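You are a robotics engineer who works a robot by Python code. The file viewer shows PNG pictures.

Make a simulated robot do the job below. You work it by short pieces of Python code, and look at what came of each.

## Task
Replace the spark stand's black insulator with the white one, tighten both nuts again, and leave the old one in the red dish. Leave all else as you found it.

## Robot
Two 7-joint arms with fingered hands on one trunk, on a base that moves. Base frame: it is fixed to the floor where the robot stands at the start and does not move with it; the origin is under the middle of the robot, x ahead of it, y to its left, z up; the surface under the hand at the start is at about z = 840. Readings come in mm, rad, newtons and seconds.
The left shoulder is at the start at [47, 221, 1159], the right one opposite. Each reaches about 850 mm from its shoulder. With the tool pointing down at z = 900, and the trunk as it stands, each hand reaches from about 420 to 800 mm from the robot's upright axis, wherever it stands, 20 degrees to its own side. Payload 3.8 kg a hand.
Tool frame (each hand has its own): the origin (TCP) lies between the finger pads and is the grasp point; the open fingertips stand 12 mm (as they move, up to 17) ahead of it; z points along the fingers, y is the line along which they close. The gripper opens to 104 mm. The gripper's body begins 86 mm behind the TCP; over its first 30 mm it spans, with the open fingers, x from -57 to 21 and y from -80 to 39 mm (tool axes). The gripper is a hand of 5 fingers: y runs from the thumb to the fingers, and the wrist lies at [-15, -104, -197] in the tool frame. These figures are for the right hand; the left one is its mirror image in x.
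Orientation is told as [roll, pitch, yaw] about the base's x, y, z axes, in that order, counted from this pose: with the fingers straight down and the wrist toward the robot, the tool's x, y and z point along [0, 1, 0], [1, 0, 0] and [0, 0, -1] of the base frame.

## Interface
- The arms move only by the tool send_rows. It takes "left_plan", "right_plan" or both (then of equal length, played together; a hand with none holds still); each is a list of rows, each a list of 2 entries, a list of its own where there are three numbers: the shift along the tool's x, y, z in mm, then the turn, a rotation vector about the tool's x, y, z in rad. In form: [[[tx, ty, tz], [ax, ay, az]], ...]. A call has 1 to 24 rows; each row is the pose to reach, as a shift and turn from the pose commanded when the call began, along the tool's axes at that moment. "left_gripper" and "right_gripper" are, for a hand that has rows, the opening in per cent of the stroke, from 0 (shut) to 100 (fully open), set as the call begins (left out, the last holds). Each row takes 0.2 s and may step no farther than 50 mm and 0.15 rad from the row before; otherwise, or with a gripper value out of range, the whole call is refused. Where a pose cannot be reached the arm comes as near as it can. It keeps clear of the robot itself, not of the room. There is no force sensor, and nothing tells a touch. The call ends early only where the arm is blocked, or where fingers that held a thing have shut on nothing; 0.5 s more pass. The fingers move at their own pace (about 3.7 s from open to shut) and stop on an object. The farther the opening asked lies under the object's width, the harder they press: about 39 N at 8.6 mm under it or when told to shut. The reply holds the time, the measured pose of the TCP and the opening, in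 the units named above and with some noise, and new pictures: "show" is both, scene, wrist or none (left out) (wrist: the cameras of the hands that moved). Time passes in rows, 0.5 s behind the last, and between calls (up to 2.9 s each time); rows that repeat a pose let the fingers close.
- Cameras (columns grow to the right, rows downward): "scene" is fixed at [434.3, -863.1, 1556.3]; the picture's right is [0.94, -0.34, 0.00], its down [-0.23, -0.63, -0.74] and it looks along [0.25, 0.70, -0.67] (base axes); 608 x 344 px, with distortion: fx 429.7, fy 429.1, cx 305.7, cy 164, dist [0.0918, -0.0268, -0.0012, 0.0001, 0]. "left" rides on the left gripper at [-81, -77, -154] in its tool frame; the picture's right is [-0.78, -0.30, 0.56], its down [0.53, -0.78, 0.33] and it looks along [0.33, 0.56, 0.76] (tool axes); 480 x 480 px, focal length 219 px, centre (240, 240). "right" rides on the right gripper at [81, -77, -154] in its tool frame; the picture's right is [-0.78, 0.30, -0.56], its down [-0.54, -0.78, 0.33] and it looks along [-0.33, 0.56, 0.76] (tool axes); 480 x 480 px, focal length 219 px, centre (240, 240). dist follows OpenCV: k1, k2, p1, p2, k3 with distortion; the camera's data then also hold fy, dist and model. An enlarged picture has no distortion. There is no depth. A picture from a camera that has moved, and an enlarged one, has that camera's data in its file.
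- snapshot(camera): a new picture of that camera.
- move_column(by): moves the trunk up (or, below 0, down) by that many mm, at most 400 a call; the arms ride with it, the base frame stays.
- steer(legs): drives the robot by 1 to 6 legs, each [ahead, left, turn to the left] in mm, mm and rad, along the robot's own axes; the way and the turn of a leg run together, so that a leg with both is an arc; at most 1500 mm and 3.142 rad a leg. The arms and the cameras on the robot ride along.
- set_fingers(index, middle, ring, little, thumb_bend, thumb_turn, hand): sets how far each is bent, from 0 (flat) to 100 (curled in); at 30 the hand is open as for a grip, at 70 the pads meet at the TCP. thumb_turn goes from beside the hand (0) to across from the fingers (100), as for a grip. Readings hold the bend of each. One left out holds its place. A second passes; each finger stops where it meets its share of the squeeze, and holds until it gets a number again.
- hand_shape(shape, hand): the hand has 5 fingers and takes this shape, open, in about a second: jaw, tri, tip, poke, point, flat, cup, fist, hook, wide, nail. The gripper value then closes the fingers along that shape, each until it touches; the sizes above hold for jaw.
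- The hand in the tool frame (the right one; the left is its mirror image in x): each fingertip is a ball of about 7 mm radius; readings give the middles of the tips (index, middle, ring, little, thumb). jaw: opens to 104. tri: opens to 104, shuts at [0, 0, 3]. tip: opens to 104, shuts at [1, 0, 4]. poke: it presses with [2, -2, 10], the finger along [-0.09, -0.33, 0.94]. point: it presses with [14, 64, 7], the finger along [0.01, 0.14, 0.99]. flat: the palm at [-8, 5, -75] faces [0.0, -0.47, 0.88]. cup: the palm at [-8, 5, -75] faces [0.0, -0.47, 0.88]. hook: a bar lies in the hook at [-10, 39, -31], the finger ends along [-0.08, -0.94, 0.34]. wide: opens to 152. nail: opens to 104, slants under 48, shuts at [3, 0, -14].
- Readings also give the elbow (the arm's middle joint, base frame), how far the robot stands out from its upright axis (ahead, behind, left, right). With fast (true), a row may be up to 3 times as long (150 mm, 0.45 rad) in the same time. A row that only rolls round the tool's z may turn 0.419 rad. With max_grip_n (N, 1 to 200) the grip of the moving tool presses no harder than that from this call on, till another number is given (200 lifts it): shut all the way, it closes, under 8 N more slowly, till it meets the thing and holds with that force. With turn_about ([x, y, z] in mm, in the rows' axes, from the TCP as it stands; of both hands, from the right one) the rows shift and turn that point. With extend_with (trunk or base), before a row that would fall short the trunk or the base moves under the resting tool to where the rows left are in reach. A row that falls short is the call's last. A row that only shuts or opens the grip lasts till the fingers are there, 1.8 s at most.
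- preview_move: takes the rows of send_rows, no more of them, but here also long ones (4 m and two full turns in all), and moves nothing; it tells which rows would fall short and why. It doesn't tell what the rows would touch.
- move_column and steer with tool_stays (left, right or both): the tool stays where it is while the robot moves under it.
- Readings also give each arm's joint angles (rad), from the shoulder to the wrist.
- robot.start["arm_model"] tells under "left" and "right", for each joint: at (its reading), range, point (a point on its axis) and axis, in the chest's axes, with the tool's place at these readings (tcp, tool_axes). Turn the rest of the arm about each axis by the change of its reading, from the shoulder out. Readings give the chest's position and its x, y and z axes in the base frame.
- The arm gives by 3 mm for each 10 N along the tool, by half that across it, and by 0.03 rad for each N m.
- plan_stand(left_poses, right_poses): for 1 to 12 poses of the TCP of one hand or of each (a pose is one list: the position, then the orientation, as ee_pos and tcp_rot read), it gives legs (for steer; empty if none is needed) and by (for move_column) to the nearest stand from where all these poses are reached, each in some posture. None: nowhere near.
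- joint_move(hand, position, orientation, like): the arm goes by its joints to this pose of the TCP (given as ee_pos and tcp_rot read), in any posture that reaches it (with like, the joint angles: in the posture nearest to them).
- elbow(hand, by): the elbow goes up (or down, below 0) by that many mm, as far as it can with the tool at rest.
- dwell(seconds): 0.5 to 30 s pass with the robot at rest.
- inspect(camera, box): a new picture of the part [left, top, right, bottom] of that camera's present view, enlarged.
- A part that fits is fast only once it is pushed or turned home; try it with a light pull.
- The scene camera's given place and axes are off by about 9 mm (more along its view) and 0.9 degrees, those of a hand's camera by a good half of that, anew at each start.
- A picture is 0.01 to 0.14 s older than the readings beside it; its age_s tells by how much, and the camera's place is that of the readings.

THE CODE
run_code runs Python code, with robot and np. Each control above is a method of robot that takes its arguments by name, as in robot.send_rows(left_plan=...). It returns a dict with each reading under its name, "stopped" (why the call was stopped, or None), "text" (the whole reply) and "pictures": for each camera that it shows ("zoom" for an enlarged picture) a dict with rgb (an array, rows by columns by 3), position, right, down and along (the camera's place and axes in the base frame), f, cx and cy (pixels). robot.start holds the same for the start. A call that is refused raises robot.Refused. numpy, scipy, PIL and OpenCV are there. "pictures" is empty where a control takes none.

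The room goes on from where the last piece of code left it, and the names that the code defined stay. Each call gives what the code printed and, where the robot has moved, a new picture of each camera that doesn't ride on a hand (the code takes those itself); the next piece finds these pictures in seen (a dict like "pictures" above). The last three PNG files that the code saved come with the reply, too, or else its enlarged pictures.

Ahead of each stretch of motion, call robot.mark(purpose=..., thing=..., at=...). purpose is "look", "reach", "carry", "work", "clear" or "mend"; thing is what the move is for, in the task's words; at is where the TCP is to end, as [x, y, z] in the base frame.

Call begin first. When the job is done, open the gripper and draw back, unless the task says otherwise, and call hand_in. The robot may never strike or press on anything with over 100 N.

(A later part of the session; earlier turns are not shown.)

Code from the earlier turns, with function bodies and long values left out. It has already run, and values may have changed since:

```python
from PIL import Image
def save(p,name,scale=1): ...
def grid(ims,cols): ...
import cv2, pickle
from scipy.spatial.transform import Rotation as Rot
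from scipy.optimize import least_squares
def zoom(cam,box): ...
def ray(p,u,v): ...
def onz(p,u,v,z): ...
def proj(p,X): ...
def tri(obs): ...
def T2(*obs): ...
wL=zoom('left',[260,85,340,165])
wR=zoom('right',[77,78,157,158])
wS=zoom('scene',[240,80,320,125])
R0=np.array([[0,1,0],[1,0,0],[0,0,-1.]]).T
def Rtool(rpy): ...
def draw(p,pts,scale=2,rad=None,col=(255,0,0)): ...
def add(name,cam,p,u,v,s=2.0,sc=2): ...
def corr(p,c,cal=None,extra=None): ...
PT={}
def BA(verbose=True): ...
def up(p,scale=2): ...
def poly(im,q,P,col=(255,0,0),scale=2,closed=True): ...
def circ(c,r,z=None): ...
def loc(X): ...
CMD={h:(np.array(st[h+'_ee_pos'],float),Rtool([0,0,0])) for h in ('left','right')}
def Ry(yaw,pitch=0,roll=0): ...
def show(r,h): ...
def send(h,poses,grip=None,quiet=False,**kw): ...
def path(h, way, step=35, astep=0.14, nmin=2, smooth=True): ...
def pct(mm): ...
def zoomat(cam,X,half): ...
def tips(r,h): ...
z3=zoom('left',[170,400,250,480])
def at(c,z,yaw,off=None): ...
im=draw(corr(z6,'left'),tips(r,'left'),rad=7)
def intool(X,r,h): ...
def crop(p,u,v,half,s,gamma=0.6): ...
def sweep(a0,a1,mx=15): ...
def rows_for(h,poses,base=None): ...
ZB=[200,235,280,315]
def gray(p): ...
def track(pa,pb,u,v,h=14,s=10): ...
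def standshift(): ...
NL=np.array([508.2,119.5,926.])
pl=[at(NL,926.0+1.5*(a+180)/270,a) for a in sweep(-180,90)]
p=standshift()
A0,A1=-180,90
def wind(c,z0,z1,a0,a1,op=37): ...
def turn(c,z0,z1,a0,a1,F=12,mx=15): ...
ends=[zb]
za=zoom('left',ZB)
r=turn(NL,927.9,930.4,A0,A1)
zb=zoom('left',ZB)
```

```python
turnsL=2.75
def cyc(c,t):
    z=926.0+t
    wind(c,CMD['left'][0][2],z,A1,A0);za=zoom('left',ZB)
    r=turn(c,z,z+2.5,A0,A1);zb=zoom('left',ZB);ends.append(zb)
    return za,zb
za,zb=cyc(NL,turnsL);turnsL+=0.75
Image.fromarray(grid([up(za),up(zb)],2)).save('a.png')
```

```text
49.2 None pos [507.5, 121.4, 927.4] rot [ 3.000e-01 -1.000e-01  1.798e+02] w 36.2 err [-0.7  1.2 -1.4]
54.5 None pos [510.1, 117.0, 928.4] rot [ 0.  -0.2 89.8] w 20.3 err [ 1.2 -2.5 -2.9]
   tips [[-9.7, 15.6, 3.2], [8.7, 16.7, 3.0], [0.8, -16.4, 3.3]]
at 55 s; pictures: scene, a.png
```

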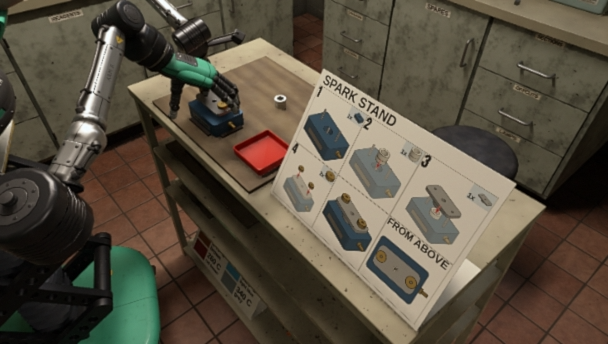

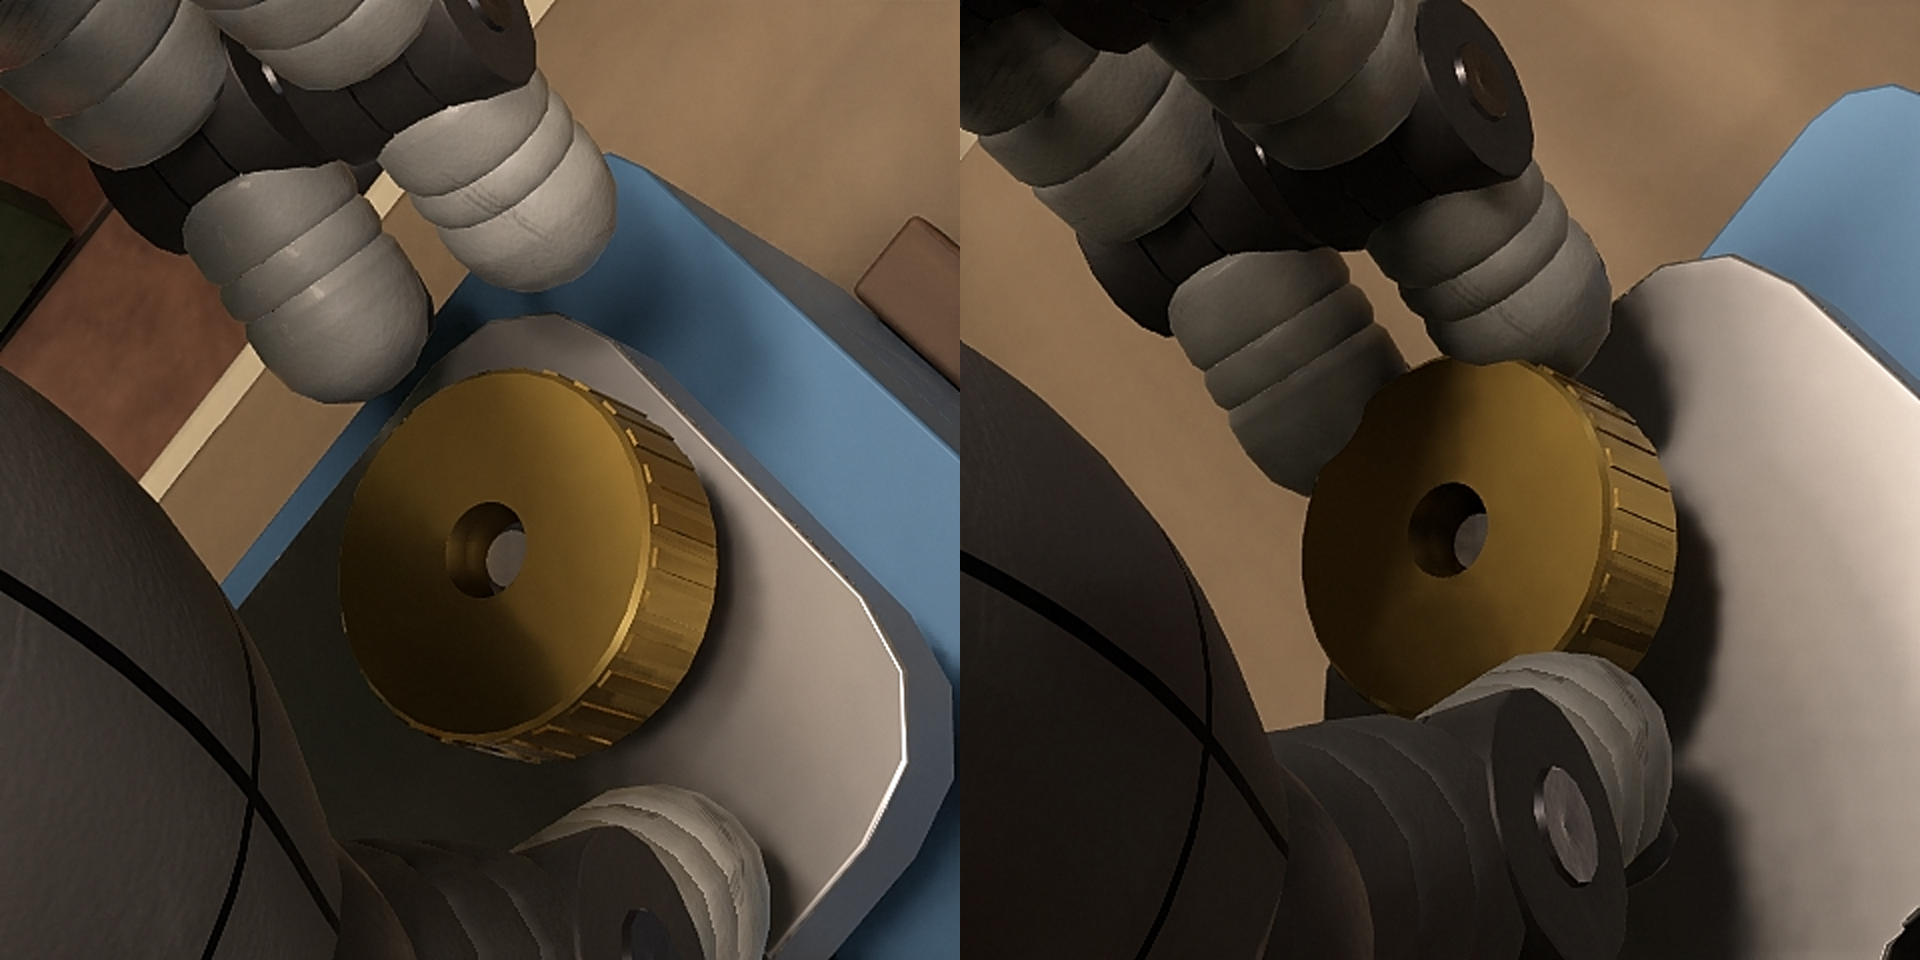

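```python
def nutmask(p):
    im=np.asarray(p['rgb']).astype('float32')+1
    return (im[...,1]-im[...,2])/(im[...,0]+im[...,1]+im[...,2])
def edge_fit(p,guess=(248,268)):
    # left rim and right rim of the nut along the middle rows
    m=cv2.GaussianBlur(nutmask(p),(0,0),1.0);v=guess[1]
    row=m[v-12:v+12].mean(0);g=np.gradient(row)
    def pk(a,b,s):
        i=a+int(np.argmax(s*g[a:b]));y=s*g[i-1:i+2];return i+0.5*(y[0]-y[2])/(y[0]-2*y[1]+y[2])
    return pk(150,200,1),pk(335,385,-1)
def rise(p,ref):
    d,c=track(ref,p,388,135,22,45);d2,c2=track(ref,p,440,62,12,25)
    e=np.array(edge_fit(p))-np.array(edge_fit(ref))
    return round((d[0]*1.08-e[1])/3.75,2),round(c,2),d,e.round(1)
for p in ends: print(rise(p,ends[0]))
za,zb=cyc(NL,turnsL);turnsL+=0.75;print(rise(zb,ends[0]))
Image.fromarray(grid([up(za),up(zb)],2)).save('a.png')
```

```text
(np.float64(0.0), 1.0, array([0., 0.]), array([0., 0.], dtype=float32))
(np.float64(0.58), 0.99, array([ 5.25, -3.  ]), array([2.7, 3.5], dtype=float32))
(np.float64(1.23), 0.99, array([ 4.75, -4.25]), array([0.6, 0.5], dtype=float32))
59.8 None pos [509.4, 119.7, 930.4] rot [ 2.000e-01 -1.000e-01  1.799e+02] w 37.9 err [ 1.2 -0.5  0.9]
65.3 None pos [509.0, 119.5, 931.9] rot [ 0.2 -0.1 90.1] w 20.2 err [ 0.1  0.  -0.1]
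   tips [[-9.2, 16.3, 2.8], [8.1, 16.3, 4.0], [-0.6, -16.5, 1.8]]
(np.float64(4.3), 0.95, array([19.75,  4.25]), array([3.3, 5.2], dtype=float32))
at 65 s; pictures: scene, a.png
```

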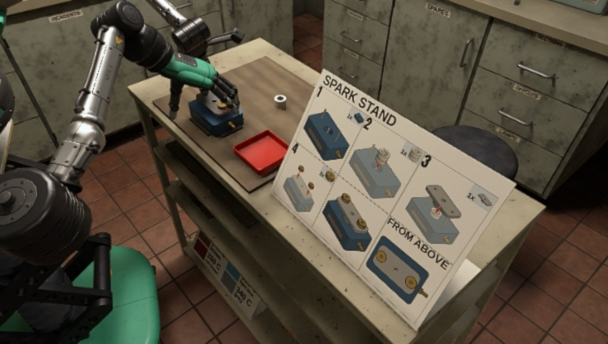

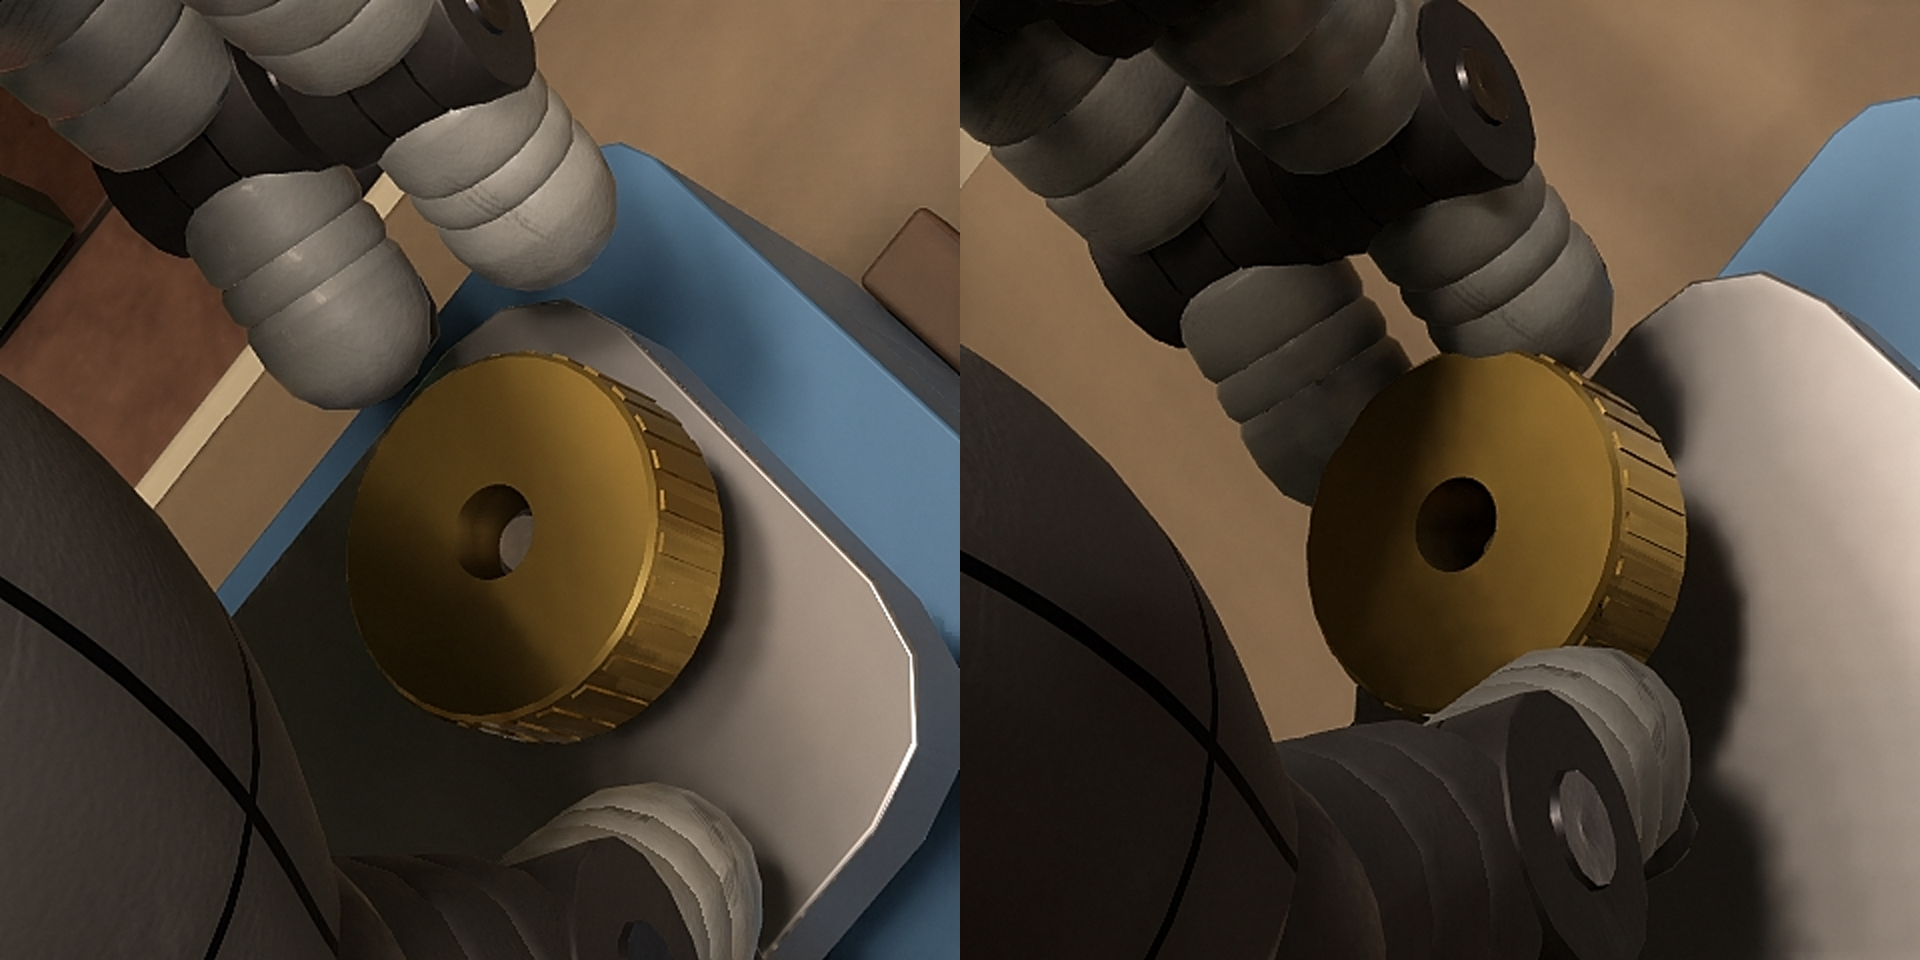

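```python
SA=np.array([555.,215.,851.5]);SB=np.array([615.,185.,851.5])
robot.mark(purpose='carry',thing='left nut',at=[555.,215.,865.])
r=send('left',[at(NL,z,90) for z in (934,937,941,946,952)]);print(r['left_fingertips'])
zc=zoom('left',[200,225,320,345]);save(zc,'a.png',2)
p=standshift();save(p,'b.png',2)
```

```text
66.7 None pos [508.1, 119.7, 952.7] rot [ 0.2 -0.1 90. ] w 20.1 err [-0.8  0.2  0.7]
[[-9.2, 16.3, 2.8], [8.1, 16.3, 4.0], [24.7, -3.7, -64.7], [37.1, -5.1, -69.9], [-0.6, -16.6, 3.2]]
[('Lcorner', [0.6, 3.4], 0.03), ('nipple', [0.8, 0.9], 1.0), ('nutR', [0.6, 0.6], 0.9), ('Ncorner', [0.7, 0.9], 1.0)]
at 67 s; pictures: scene, a.png, b.png
```

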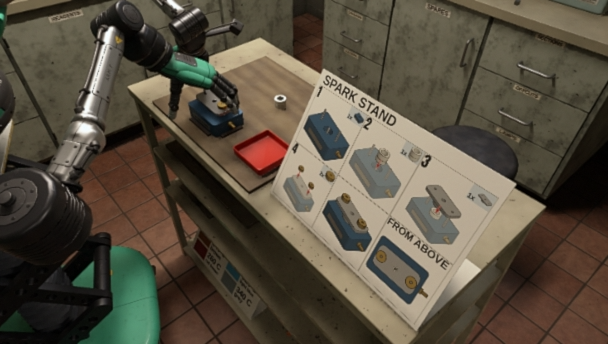

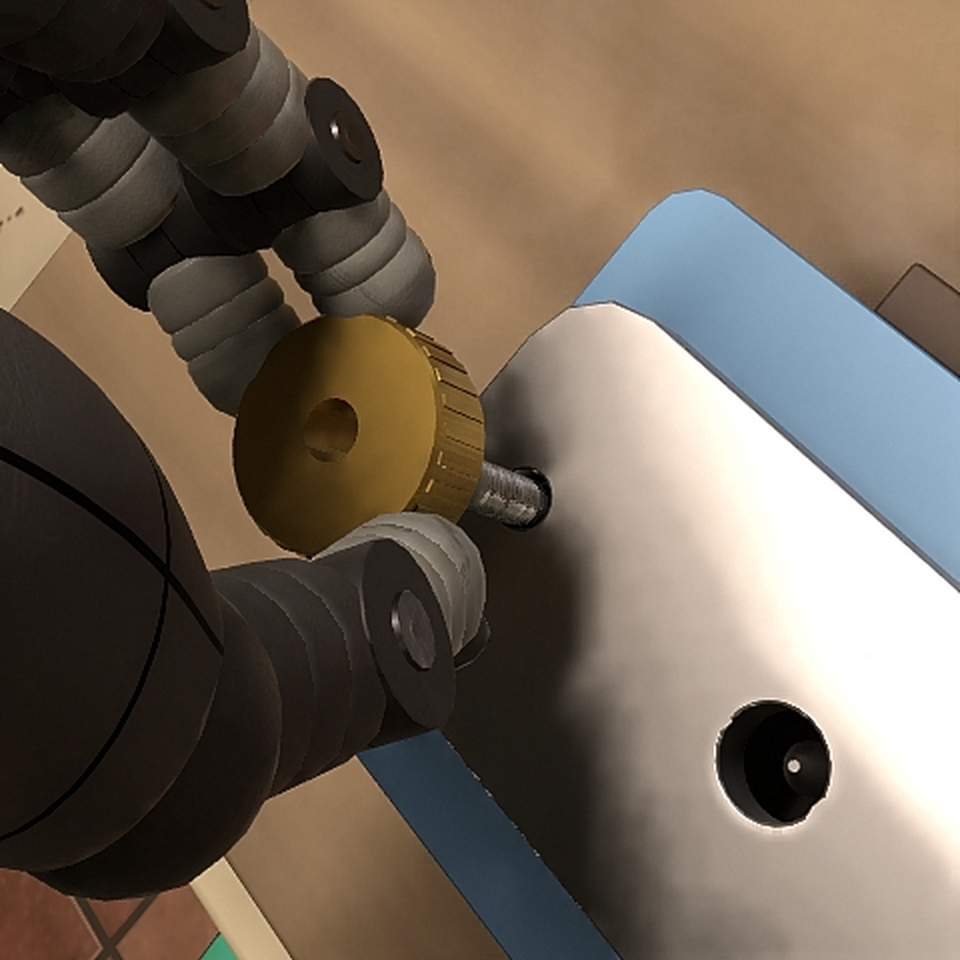

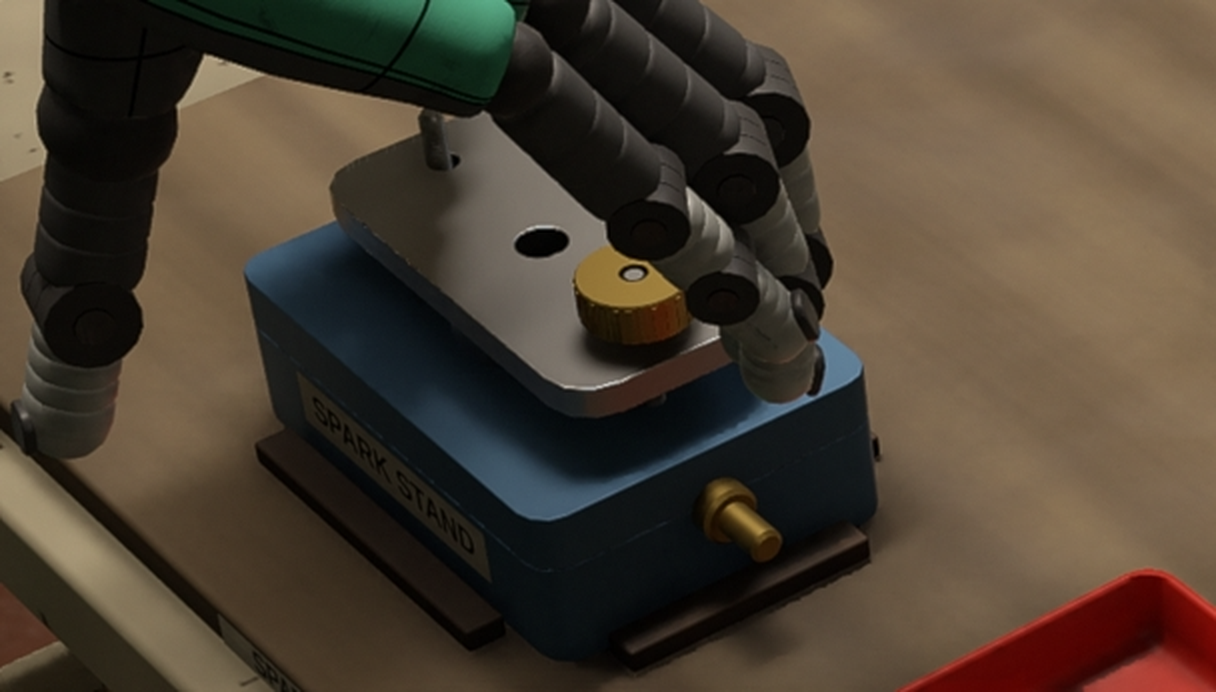

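```python
W=PT['white']
for p,u,v in [(z3,281,720),(z3,547,790),(wL,351,462),(wL,567,370)]: print('top r',np.linalg.norm((onz(corr(p,'left'),u/2,v/2,W[2]-0.5)-W)[:2]).round(2))
for p,c,u,v in [(z3,'left',708,690),(z3,'left',660,490),(wL,'left',560,595),(wS,'scene',612,445),(wR,'right',440,650)]:
    print([ (z,np.linalg.norm((onz(corr(p,c),u/2,v/2,z)-W)[:2]).round(1).item()) for z in (849,850,851,852,853,854)])
print('nut in tool',[intool(onz(corr(zc,'left'),331/2,429/2,r['left_ee_pos'][2]+dz),r,'left').round(1) for dz in (-1,0,1)])
print('plate hole L',onz(corr(zc,'left'),527/2,498/2,912.3),'centre',onz(corr(zc,'left'),773/2,763/2,912.3))
pl=path('left',[at([530,175],952,40),at(SA,905,-15),at(SA,878,-20)],step=25,astep=0.2)
print(len(pl),robot.preview_move(left_plan=rows_for('left',pl))['text'][:100])
```

```text
top r 16.46
top r 15.65
top r 16.18
top r 15.98
[(849, 13.4), (850, 14.0), (851, 14.7), (852, 15.3), (853, 16.0), (854, 16.7)]
[(849, 13.2), (850, 13.9), (851, 14.6), (852, 15.4), (853, 16.2), (854, 17.0)]
[(849, 12.5), (850, 13.6), (851, 14.7), (852, 15.8), (853, 16.9), (854, 18.0)]
[(849, 11.3), (850, 12.7), (851, 14.1), (852, 15.5), (853, 16.9), (854, 18.3)]
[(849, 12.5), (850, 13.5), (851, 14.4), (852, 15.3), (853, 16.3), (854, 17.2)]
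nut in tool [array([-0.4,  0.8,  1. ]), array([-0.9,  0.3, -0. ]), array([-1.4, -0.2, -1. ])]
plate hole L [510.67659921 119.11766649 912.3       ] centre [525.15839913  80.43708612 912.3       ]
12 every row is in reach
left fingertips at the last pose, as now bent (base frame): [[567.0, 201.0, 87
at 67 s; pictures: scene
```

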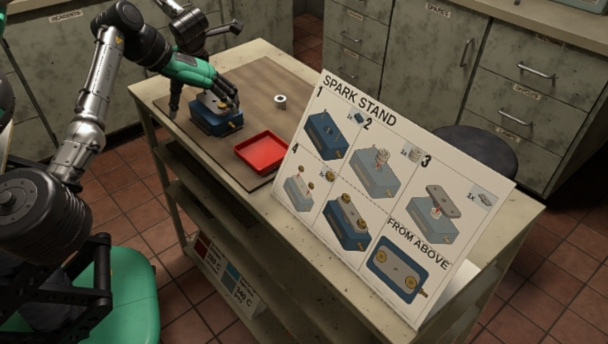

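```python
r=send('left',pl+[at(SA,z,-20) for z in (871,867,865)])
za=zoom('left',ZB);save(za,'a.png',2)
save(zoomat('scene',SA,28),'b.png',2)
print(r['left_fingertips'])
```

```text
Traceback (most recent call last):
  File "code27", line 2, in <module>
    r=send('left',pl+[at(SA,z,-20) for z in (871,867,865)])
  File "code10", line 11, in send
    r=robot.send_rows(**a,**kw)
Refused: row 2 steps farther than a row can; nothing moved
at 67 s; pictures: scene
```

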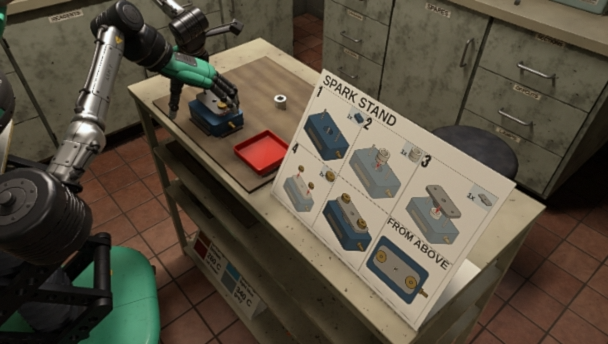

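```python
pl=path('left',[at([530,175],952,40),at(SA,905,-10),at(SA,878,-20)],step=25,astep=0.145)
r=send('left',pl+[at(SA,z,-20) for z in (871,867,865)])
za=zoom('left',ZB);save(za,'a.png',2)
save(zoomat('scene',SA,28),'b.png',2)
print(r['left_fingertips'])
```

```text
70.6 None pos [557.5, 214.3, 864.8] rot [  0.1   0.  -19.7] w 20.3 err [ 2.7 -0.  -0.2]
[[-9.2, 16.3, 2.8], [9.5, 15.2, 2.9], [24.7, -3.7, -64.7], [37.1, -5.1, -69.9], [-0.2, -17.4, 3.4]]
at 71 s; pictures: scene, a.png, b.png
```

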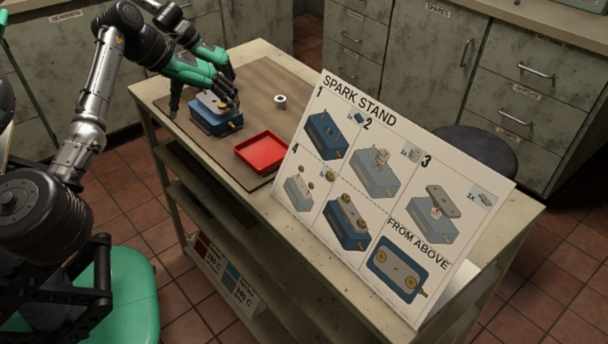

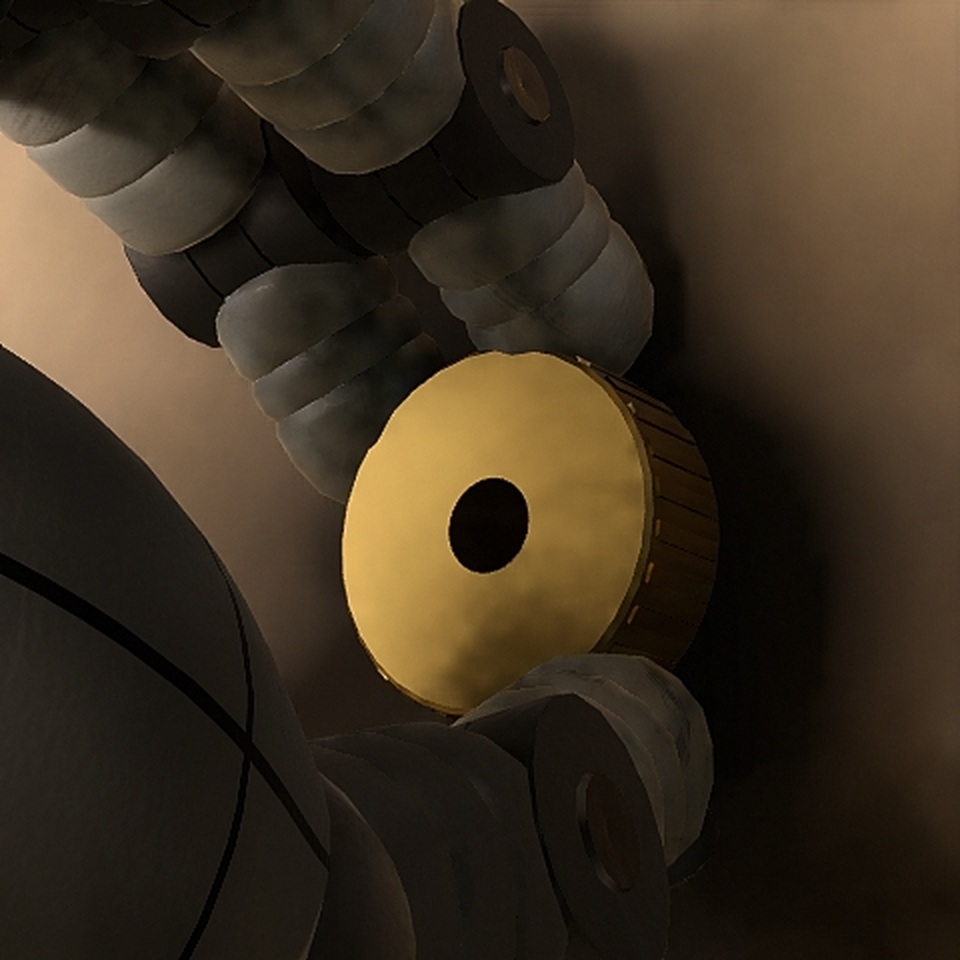

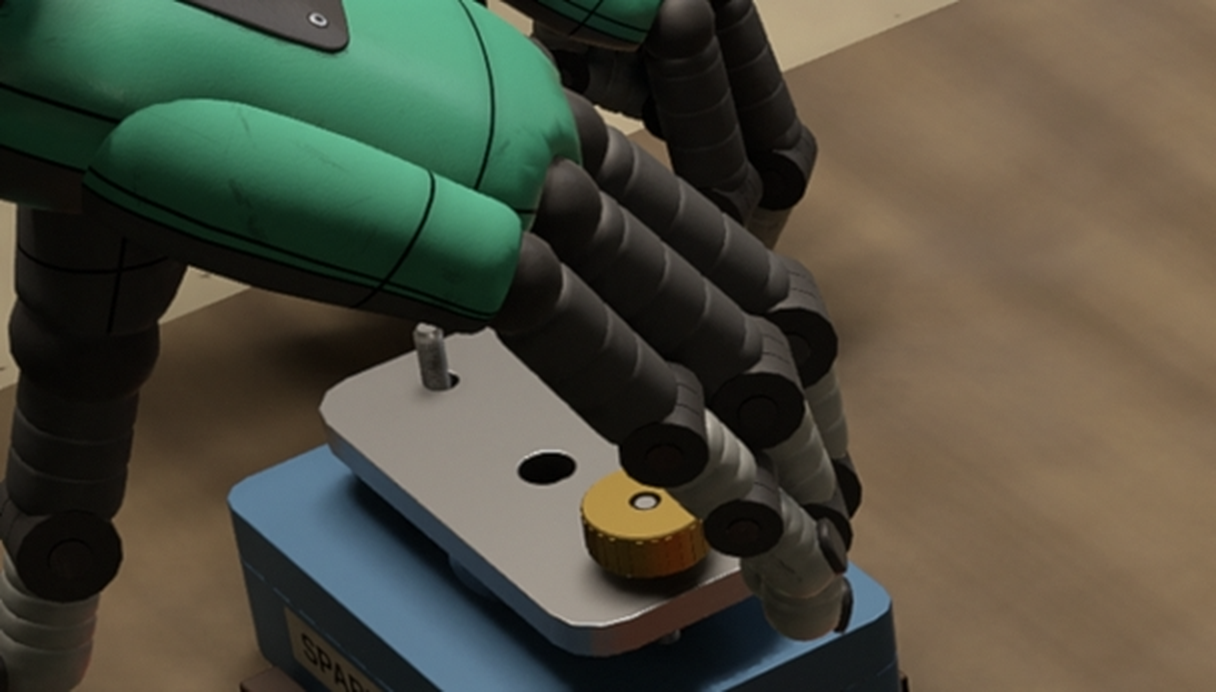

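```python
robot.mark(purpose='clear',thing='left nut',at=[555.,215.,900.])
r=send('left',[CMD['left']],grip=pct(40))
relA=zoom('left',ZB);poseA=CMD['left'];save(relA,'a.png',2)
NR=np.array([539.7,42.2,926.])
robot.mark(purpose='reach',thing='right nut',at=[539.7,42.2,926.])
pl=path('left',[at(SA,890,-22),at([553,190],955,-70),at([543,70],962,-150),at(NR,945,-180)],step=30,astep=0.148)
print(len(pl),robot.preview_move(left_plan=rows_for('left',pl[:24]))['text'][:100])
r=send('left',pl)
zc=zoom('left',[200,225,320,345]);im=up(zc);poly(im,corr(zc,'left'),circ(NR,13,925.6),(0,255,0));Image.fromarray(im).save('b.png');print(proj(corr(zc,'left'),NR)*2,r['left_joint angles'])
```

```text
72.2 None pos [557.4, 214.3, 864.6] rot [  0.1   0.  -19.7] w 40.8 err [ 2.6 -0.  -0.4]
21 left hand would fall short: row 20, 21 (row 20: joint 3, 5, 6 at its end (1 is at the shoulder); sho
76.8 None pos [540.6, 51.4, 948.5] rot [ 1.000e-01 -1.000e-01 -1.715e+02] w 40.9 err [0.9 8.5 3.5]
time: 76.8
left_ee_pos: [540.6, 51.4, 948.5]
left_tcp_rot: [0.002, -0.001, -2.994]
left_grip_width: 40.9
left_shape: tri
left_bend: [55.0, 55.0, 95.0, 96.0, 54.0, 100.0]
left_fingertips: [[-8.9, 26.4, 4.4], [9.9, 26.7, 4.0], [25.0, -6.9, -54.8], [35.9, -9.0, -62.3], [-0.1, -27.9, 3.4]]
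left_joint angles: [1.768, -0.164, -2.264, 0.272, 2.611, -2.019, -2.562]
left_elbow: [333.2, 153.4, 1160.0]
left hand out of reach, approached as far as the arm can: row 20 (row 20: joint 6 at its end (1 is at the shoulder); short by 5.0 mm and 0.07 rad)
right_ee_pos: [477.4, -135.7, 1043.9]
right_tcp_rot: [-0.001, 0.001, -0.002]
right_grip_width: 103.9
right_shape: jaw
right_bend: [30.0, 30.0, 30.0, 30.0, 30.0, 97.0]
right_fingertips: [[6.1, 57.8, 3.5], [-11.8, 59.0, 4.4], [-27.7, 59.1, -0.2], [-44.0, 57.2, -18.8], [0.3, -59.4, 1.7]]
right_joint angles: [1.56, 0.922, -1.164, 2.164, 1.065, -1.614, 1.136]
right_elbow: [245.6, -437.2, 1145.9]
left joints allow a turn about the tool's z of: [0.0, -1.92]
trunk travel left (down, up): [-236.0, 220.0]
robot x, y, heading: [-2.6, -3.0, -0.004]
stands out: [706.0, 316.0, 299.0, 507.0]
chest position: [7.2, 1.0, 1165.1]
chest axes: [[0.9919, 0.0, -0.127], [0.0, 1.0, 0.0], [0.127, 0.0, 0.9919]]
Traceback (most recent call last):
  File "code29", line 9, in <module>
    r=send('left',pl)
  File "code10", line 15, in send
    print(r['text']);raise RuntimeError('stopped')
                     ^^^^^^^^^^^^^^^^^^^^^^^^^^^^^
RuntimeError: stopped
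at 77 s; pictures: scene, a.png
```

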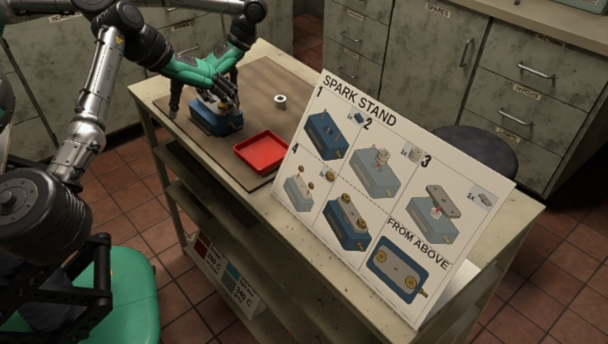

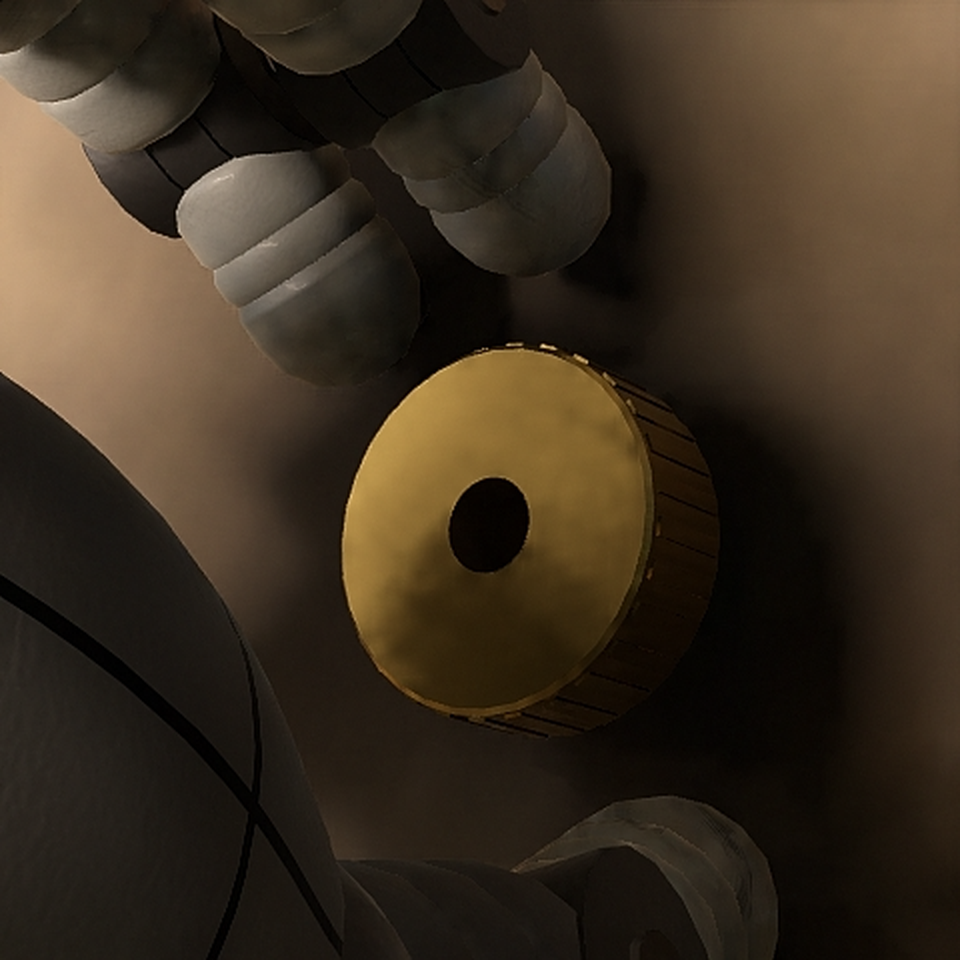

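```python
def sync(h,n=14,apply=True):
    rng=np.random.default_rng(1);D=[]
    for i in range(n):
        t=rng.uniform(-1,1,3)*(300 if i%2 else 20);a=rng.normal(size=3);a*=rng.uniform(0.3,2.8)/np.linalg.norm(a)
        r=robot.preview_move(**{h+'_plan':[[list(map(float,t)),list(map(float,a))]]})
        D.append((t,Rot.from_rotvec(a).as_matrix(),np.array(r[h+' fingertips at the last pose, as now bent (base frame)'])))
    p0,R_0=CMD[h]
    def res(x):
        R=Rot.from_rotvec(x[3:6]).as_matrix()@R_0;T=x[6:].reshape(5,3)
        return np.concatenate([(p0+x[:3]+(R@(t[:,None]+A@T.T)).T-F).ravel() for t,A,F in D])
    s=least_squares(res,np.zeros(21));x=s.x
    print('cmd change',x[:3].round(2),np.degrees(x[3:6]).round(2),'rms',s.fun.std().round(2))
    if apply: CMD[h]=(p0+x[:3],Rot.from_rotvec(x[3:6]).as_matrix()@R_0)
import time;t=time.time();sync('left');print(time.time()-t,CMD['left'][0],np.degrees(Rot.from_matrix(CMD['left'][1]@R0.T).as_euler('xyz')))
zc=zoom('left',[200,225,320,345]);im=up(zc);poly(im,corr(zc,'left'),circ(NR,13,925.6),(0,255,0));Image.fromarray(im).save('b.png');print(proj(corr(zc,'left'),NR)*2)
pl=path('left',[at(NR,940,-163),at(NR,925.8,-160)],step=12)
print(robot.preview_move(left_plan=rows_for('left',pl+[at(NR,926,a) for a in range(-140,121,20)]))['text'][:300])
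```

```text
cmd change [0.44 8.43 4.95] [-0.02 -0.13  8.28] rms 0.27
4.611989259719849 [540.13669218  51.32860793 949.95024735] [ 3.37444730e-02  1.27488599e-01 -1.71722297e+02]
[372.52052501 499.85092522]
every row is in reach
left fingertips at the last pose, as now bent (base frame): [[535.0, 70.0, 922.0], [519.0, 61.0, 922.0], [522.0, 24.0, 981.0], [514.0, 17.0, 988.0], [554.0, 18.0, 923.0]]
at 77 s; pictures: scene, b.png
```

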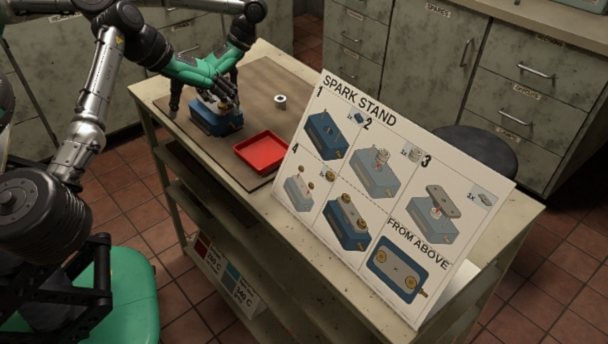

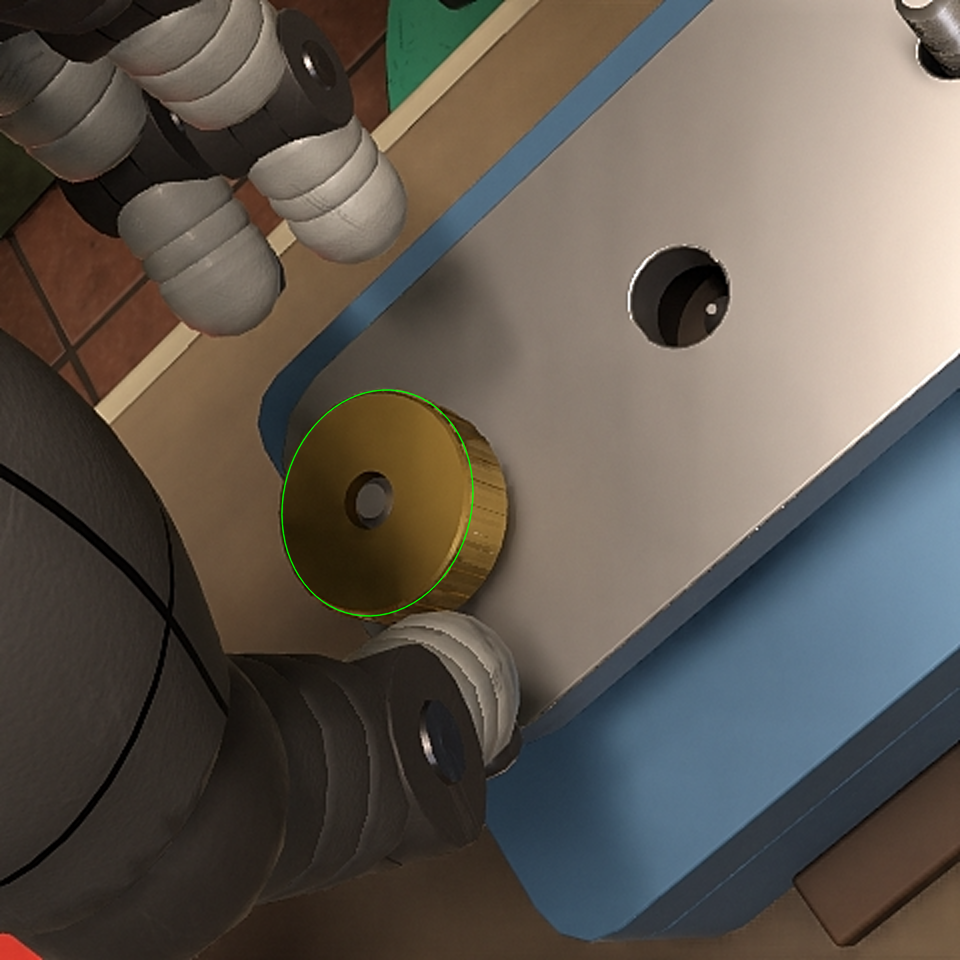

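```python
A0,A1=-158,100
r=send('left',path('left',[at(NR,940,-163),at(NR,926.0,A0)],step=12))
za=zoom('left',ZB)
robot.mark(purpose='work',thing='right nut',at=[539.7,42.2,927.])
r=turn(NR,926.0,927.0,A0,A1,F=22,mx=13)
zb=zoom('left',ZB);ends=[zb]
Image.fromarray(grid([up(za),up(zb)],2)).save('a.png')
p=standshift();save(p,'b.png',2)
```

```text
78.2 None pos [540.9, 44.2, 925.0] rot [-2.000e-01  1.000e-01 -1.582e+02] w 40.9 err [ 1.5  1.4 -1. ]
83.9 None pos [541.8, 41.0, 926.2] rot [-0.6 -0.1 99.8] w 19.5 err [ 1.4 -1.3 -0.8]
   tips [[-8.0, 14.8, 2.8], [7.6, 17.5, 3.3], [-0.6, -15.9, 2.1]]
[('Lcorner', [0.8, 0.6], 0.69), ('nipple', [1.3, 0.3], 0.98), ('nutR', [0.8, 0.7], 0.4), ('Ncorner', [0.7, -0.1], 0.87)]
at 84 s; pictures: scene, a.png, b.png
```

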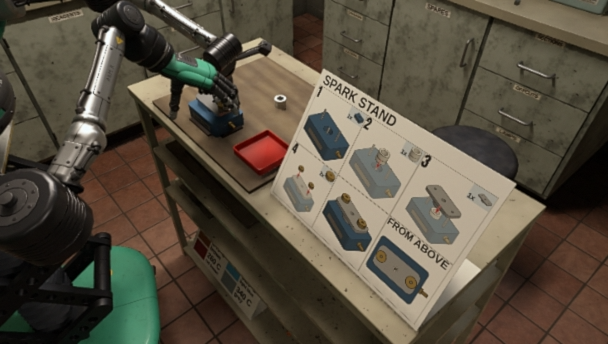

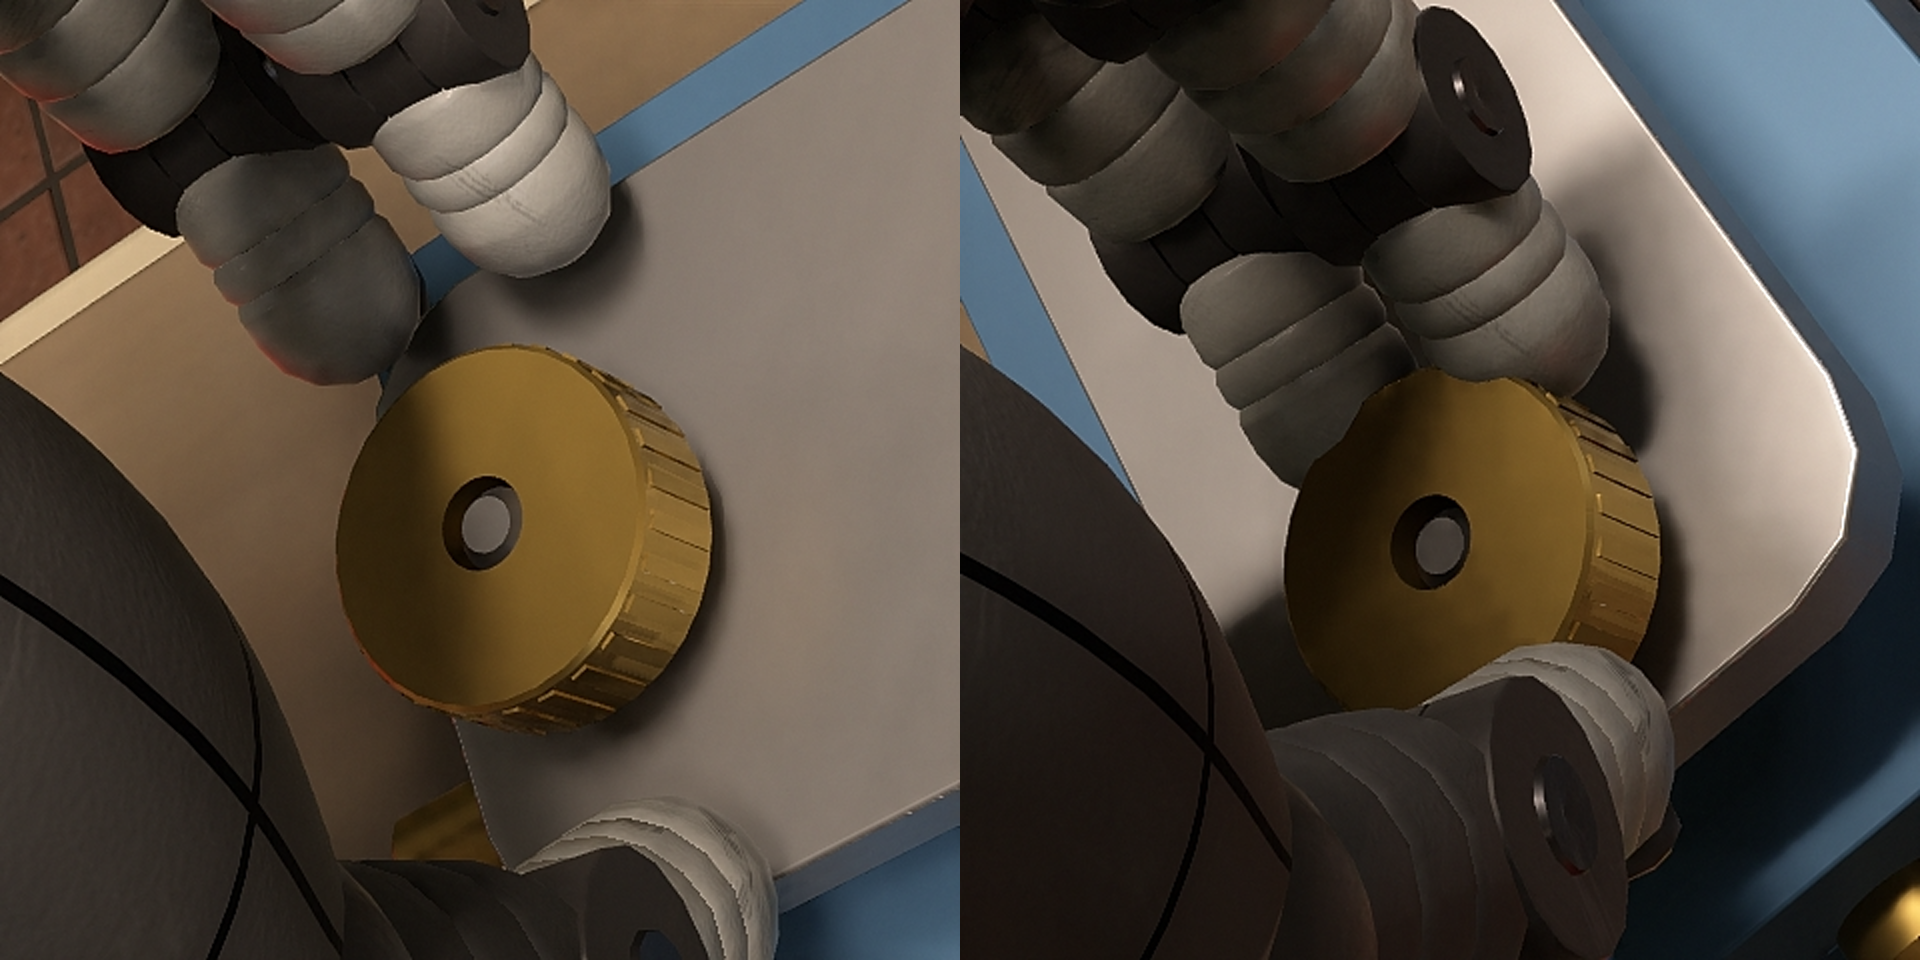

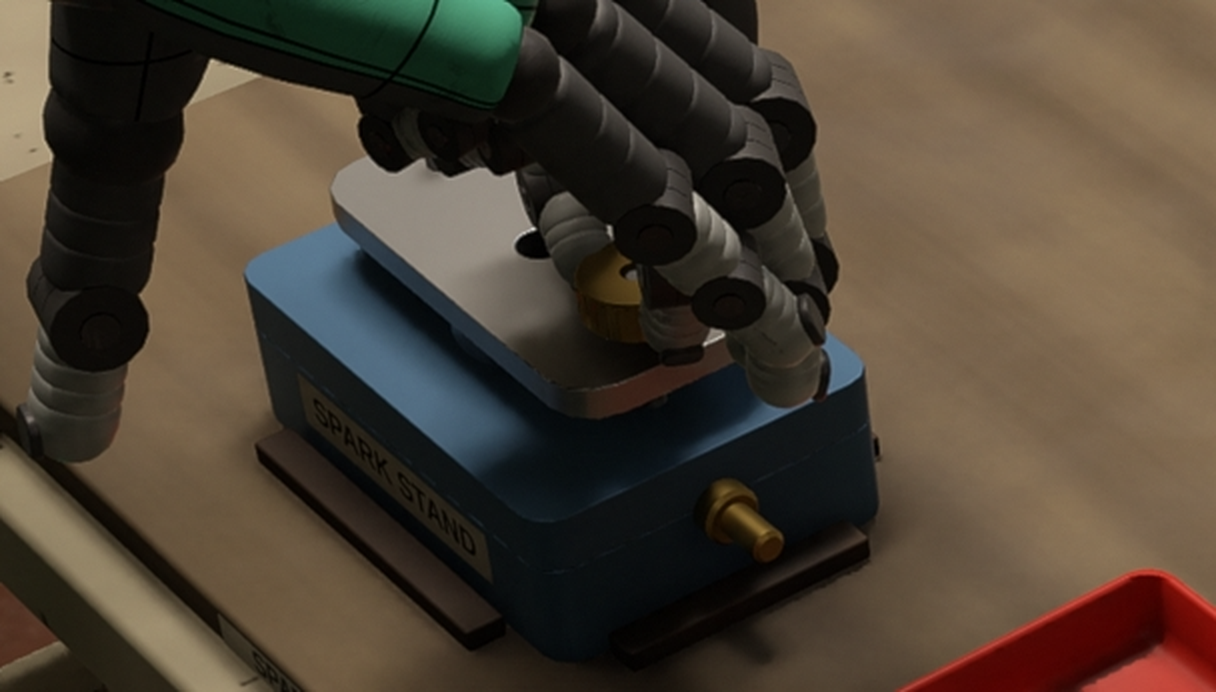

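```python
print(r['right_ee_pos'],r['chest position'],r['left_joint angles'])
tightR=za
turnsR=(A1-A0)/360;ims=[]
for k in range(4):
    z=926.0+turnsR
    wind(NR,CMD['left'][0][2],z,A1,A0)
    r=turn(NR,z,z+(1.0 if k<3 else 2.5),A0,A1);zb=zoom('left',ZB);ends.append(zb);turnsR+=(A1-A0)/360
    ims.append(crop(zb,280,270,200,2,1))
print(turnsR)
Image.fromarray(grid(ims,2)).save('a.png')
```

```text
[479.0, -135.5, 1043.2] [8.4, -0.8, 1164.5] [1.834, -0.033, -1.936, 0.993, 1.609, -1.929, 2.691]
89.0 None pos [539.4, 43.1, 925.5] rot [ 1.000e-01 -4.000e-01 -1.579e+02] w 38.4 err [-0.   0.3 -1.2]
94.2 None pos [540.6, 41.6, 927.3] rot [ -0.3   0.  100.2] w 18.5 err [ 0.2 -0.7 -0.4]
   tips [[-8.2, 14.7, 4.0], [9.5, 16.0, 3.2], [-0.4, -17.8, 3.4]]
99.3 None pos [539.7, 42.7, 925.3] rot [ 1.000e-01 -5.000e-01 -1.583e+02] w 37.1 err [ 0.3 -0.1 -2.1]
104.4 None pos [542.9, 41.5, 928.7] rot [ -0.4  -0.2 100. ] w 17.9 err [ 2.5 -0.8  0.3]
   tips [[-9.0, 12.4, 3.4], [9.3, 16.3, 4.4], [1.1, -18.6, 2.4]]
109.5 None pos [540.4, 43.9, 927.7] rot [   0.3   -0.5 -158.3] w 37.9 err [ 1.   1.1 -0.4]
115.0 None pos [540.0, 42.5, 928.4] rot [-0.1  0.  99.9] w 18.8 err [-0.4  0.2 -0.8]
   tips [[-8.0, 16.2, 4.1], [8.7, 16.0, 4.1], [0.7, -18.1, 2.9]]
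120.2 None pos [539.7, 43.4, 927.6] rot [ 1.000e-01 -1.000e-01 -1.582e+02] w 36.0 err [ 0.3  0.6 -1.3]
125.2 None pos [541.6, 41.6, 929.4] rot [-1.000e-01 -1.000e-01  1.001e+02] w 17.0 err [ 1.2 -0.7 -2. ]
   tips [[-7.9, 14.9, 4.4], [7.4, 15.5, 3.5], [0.2, -17.7, 3.5]]
3.5833333333333335
at 125 s; pictures: scene, a.png
```

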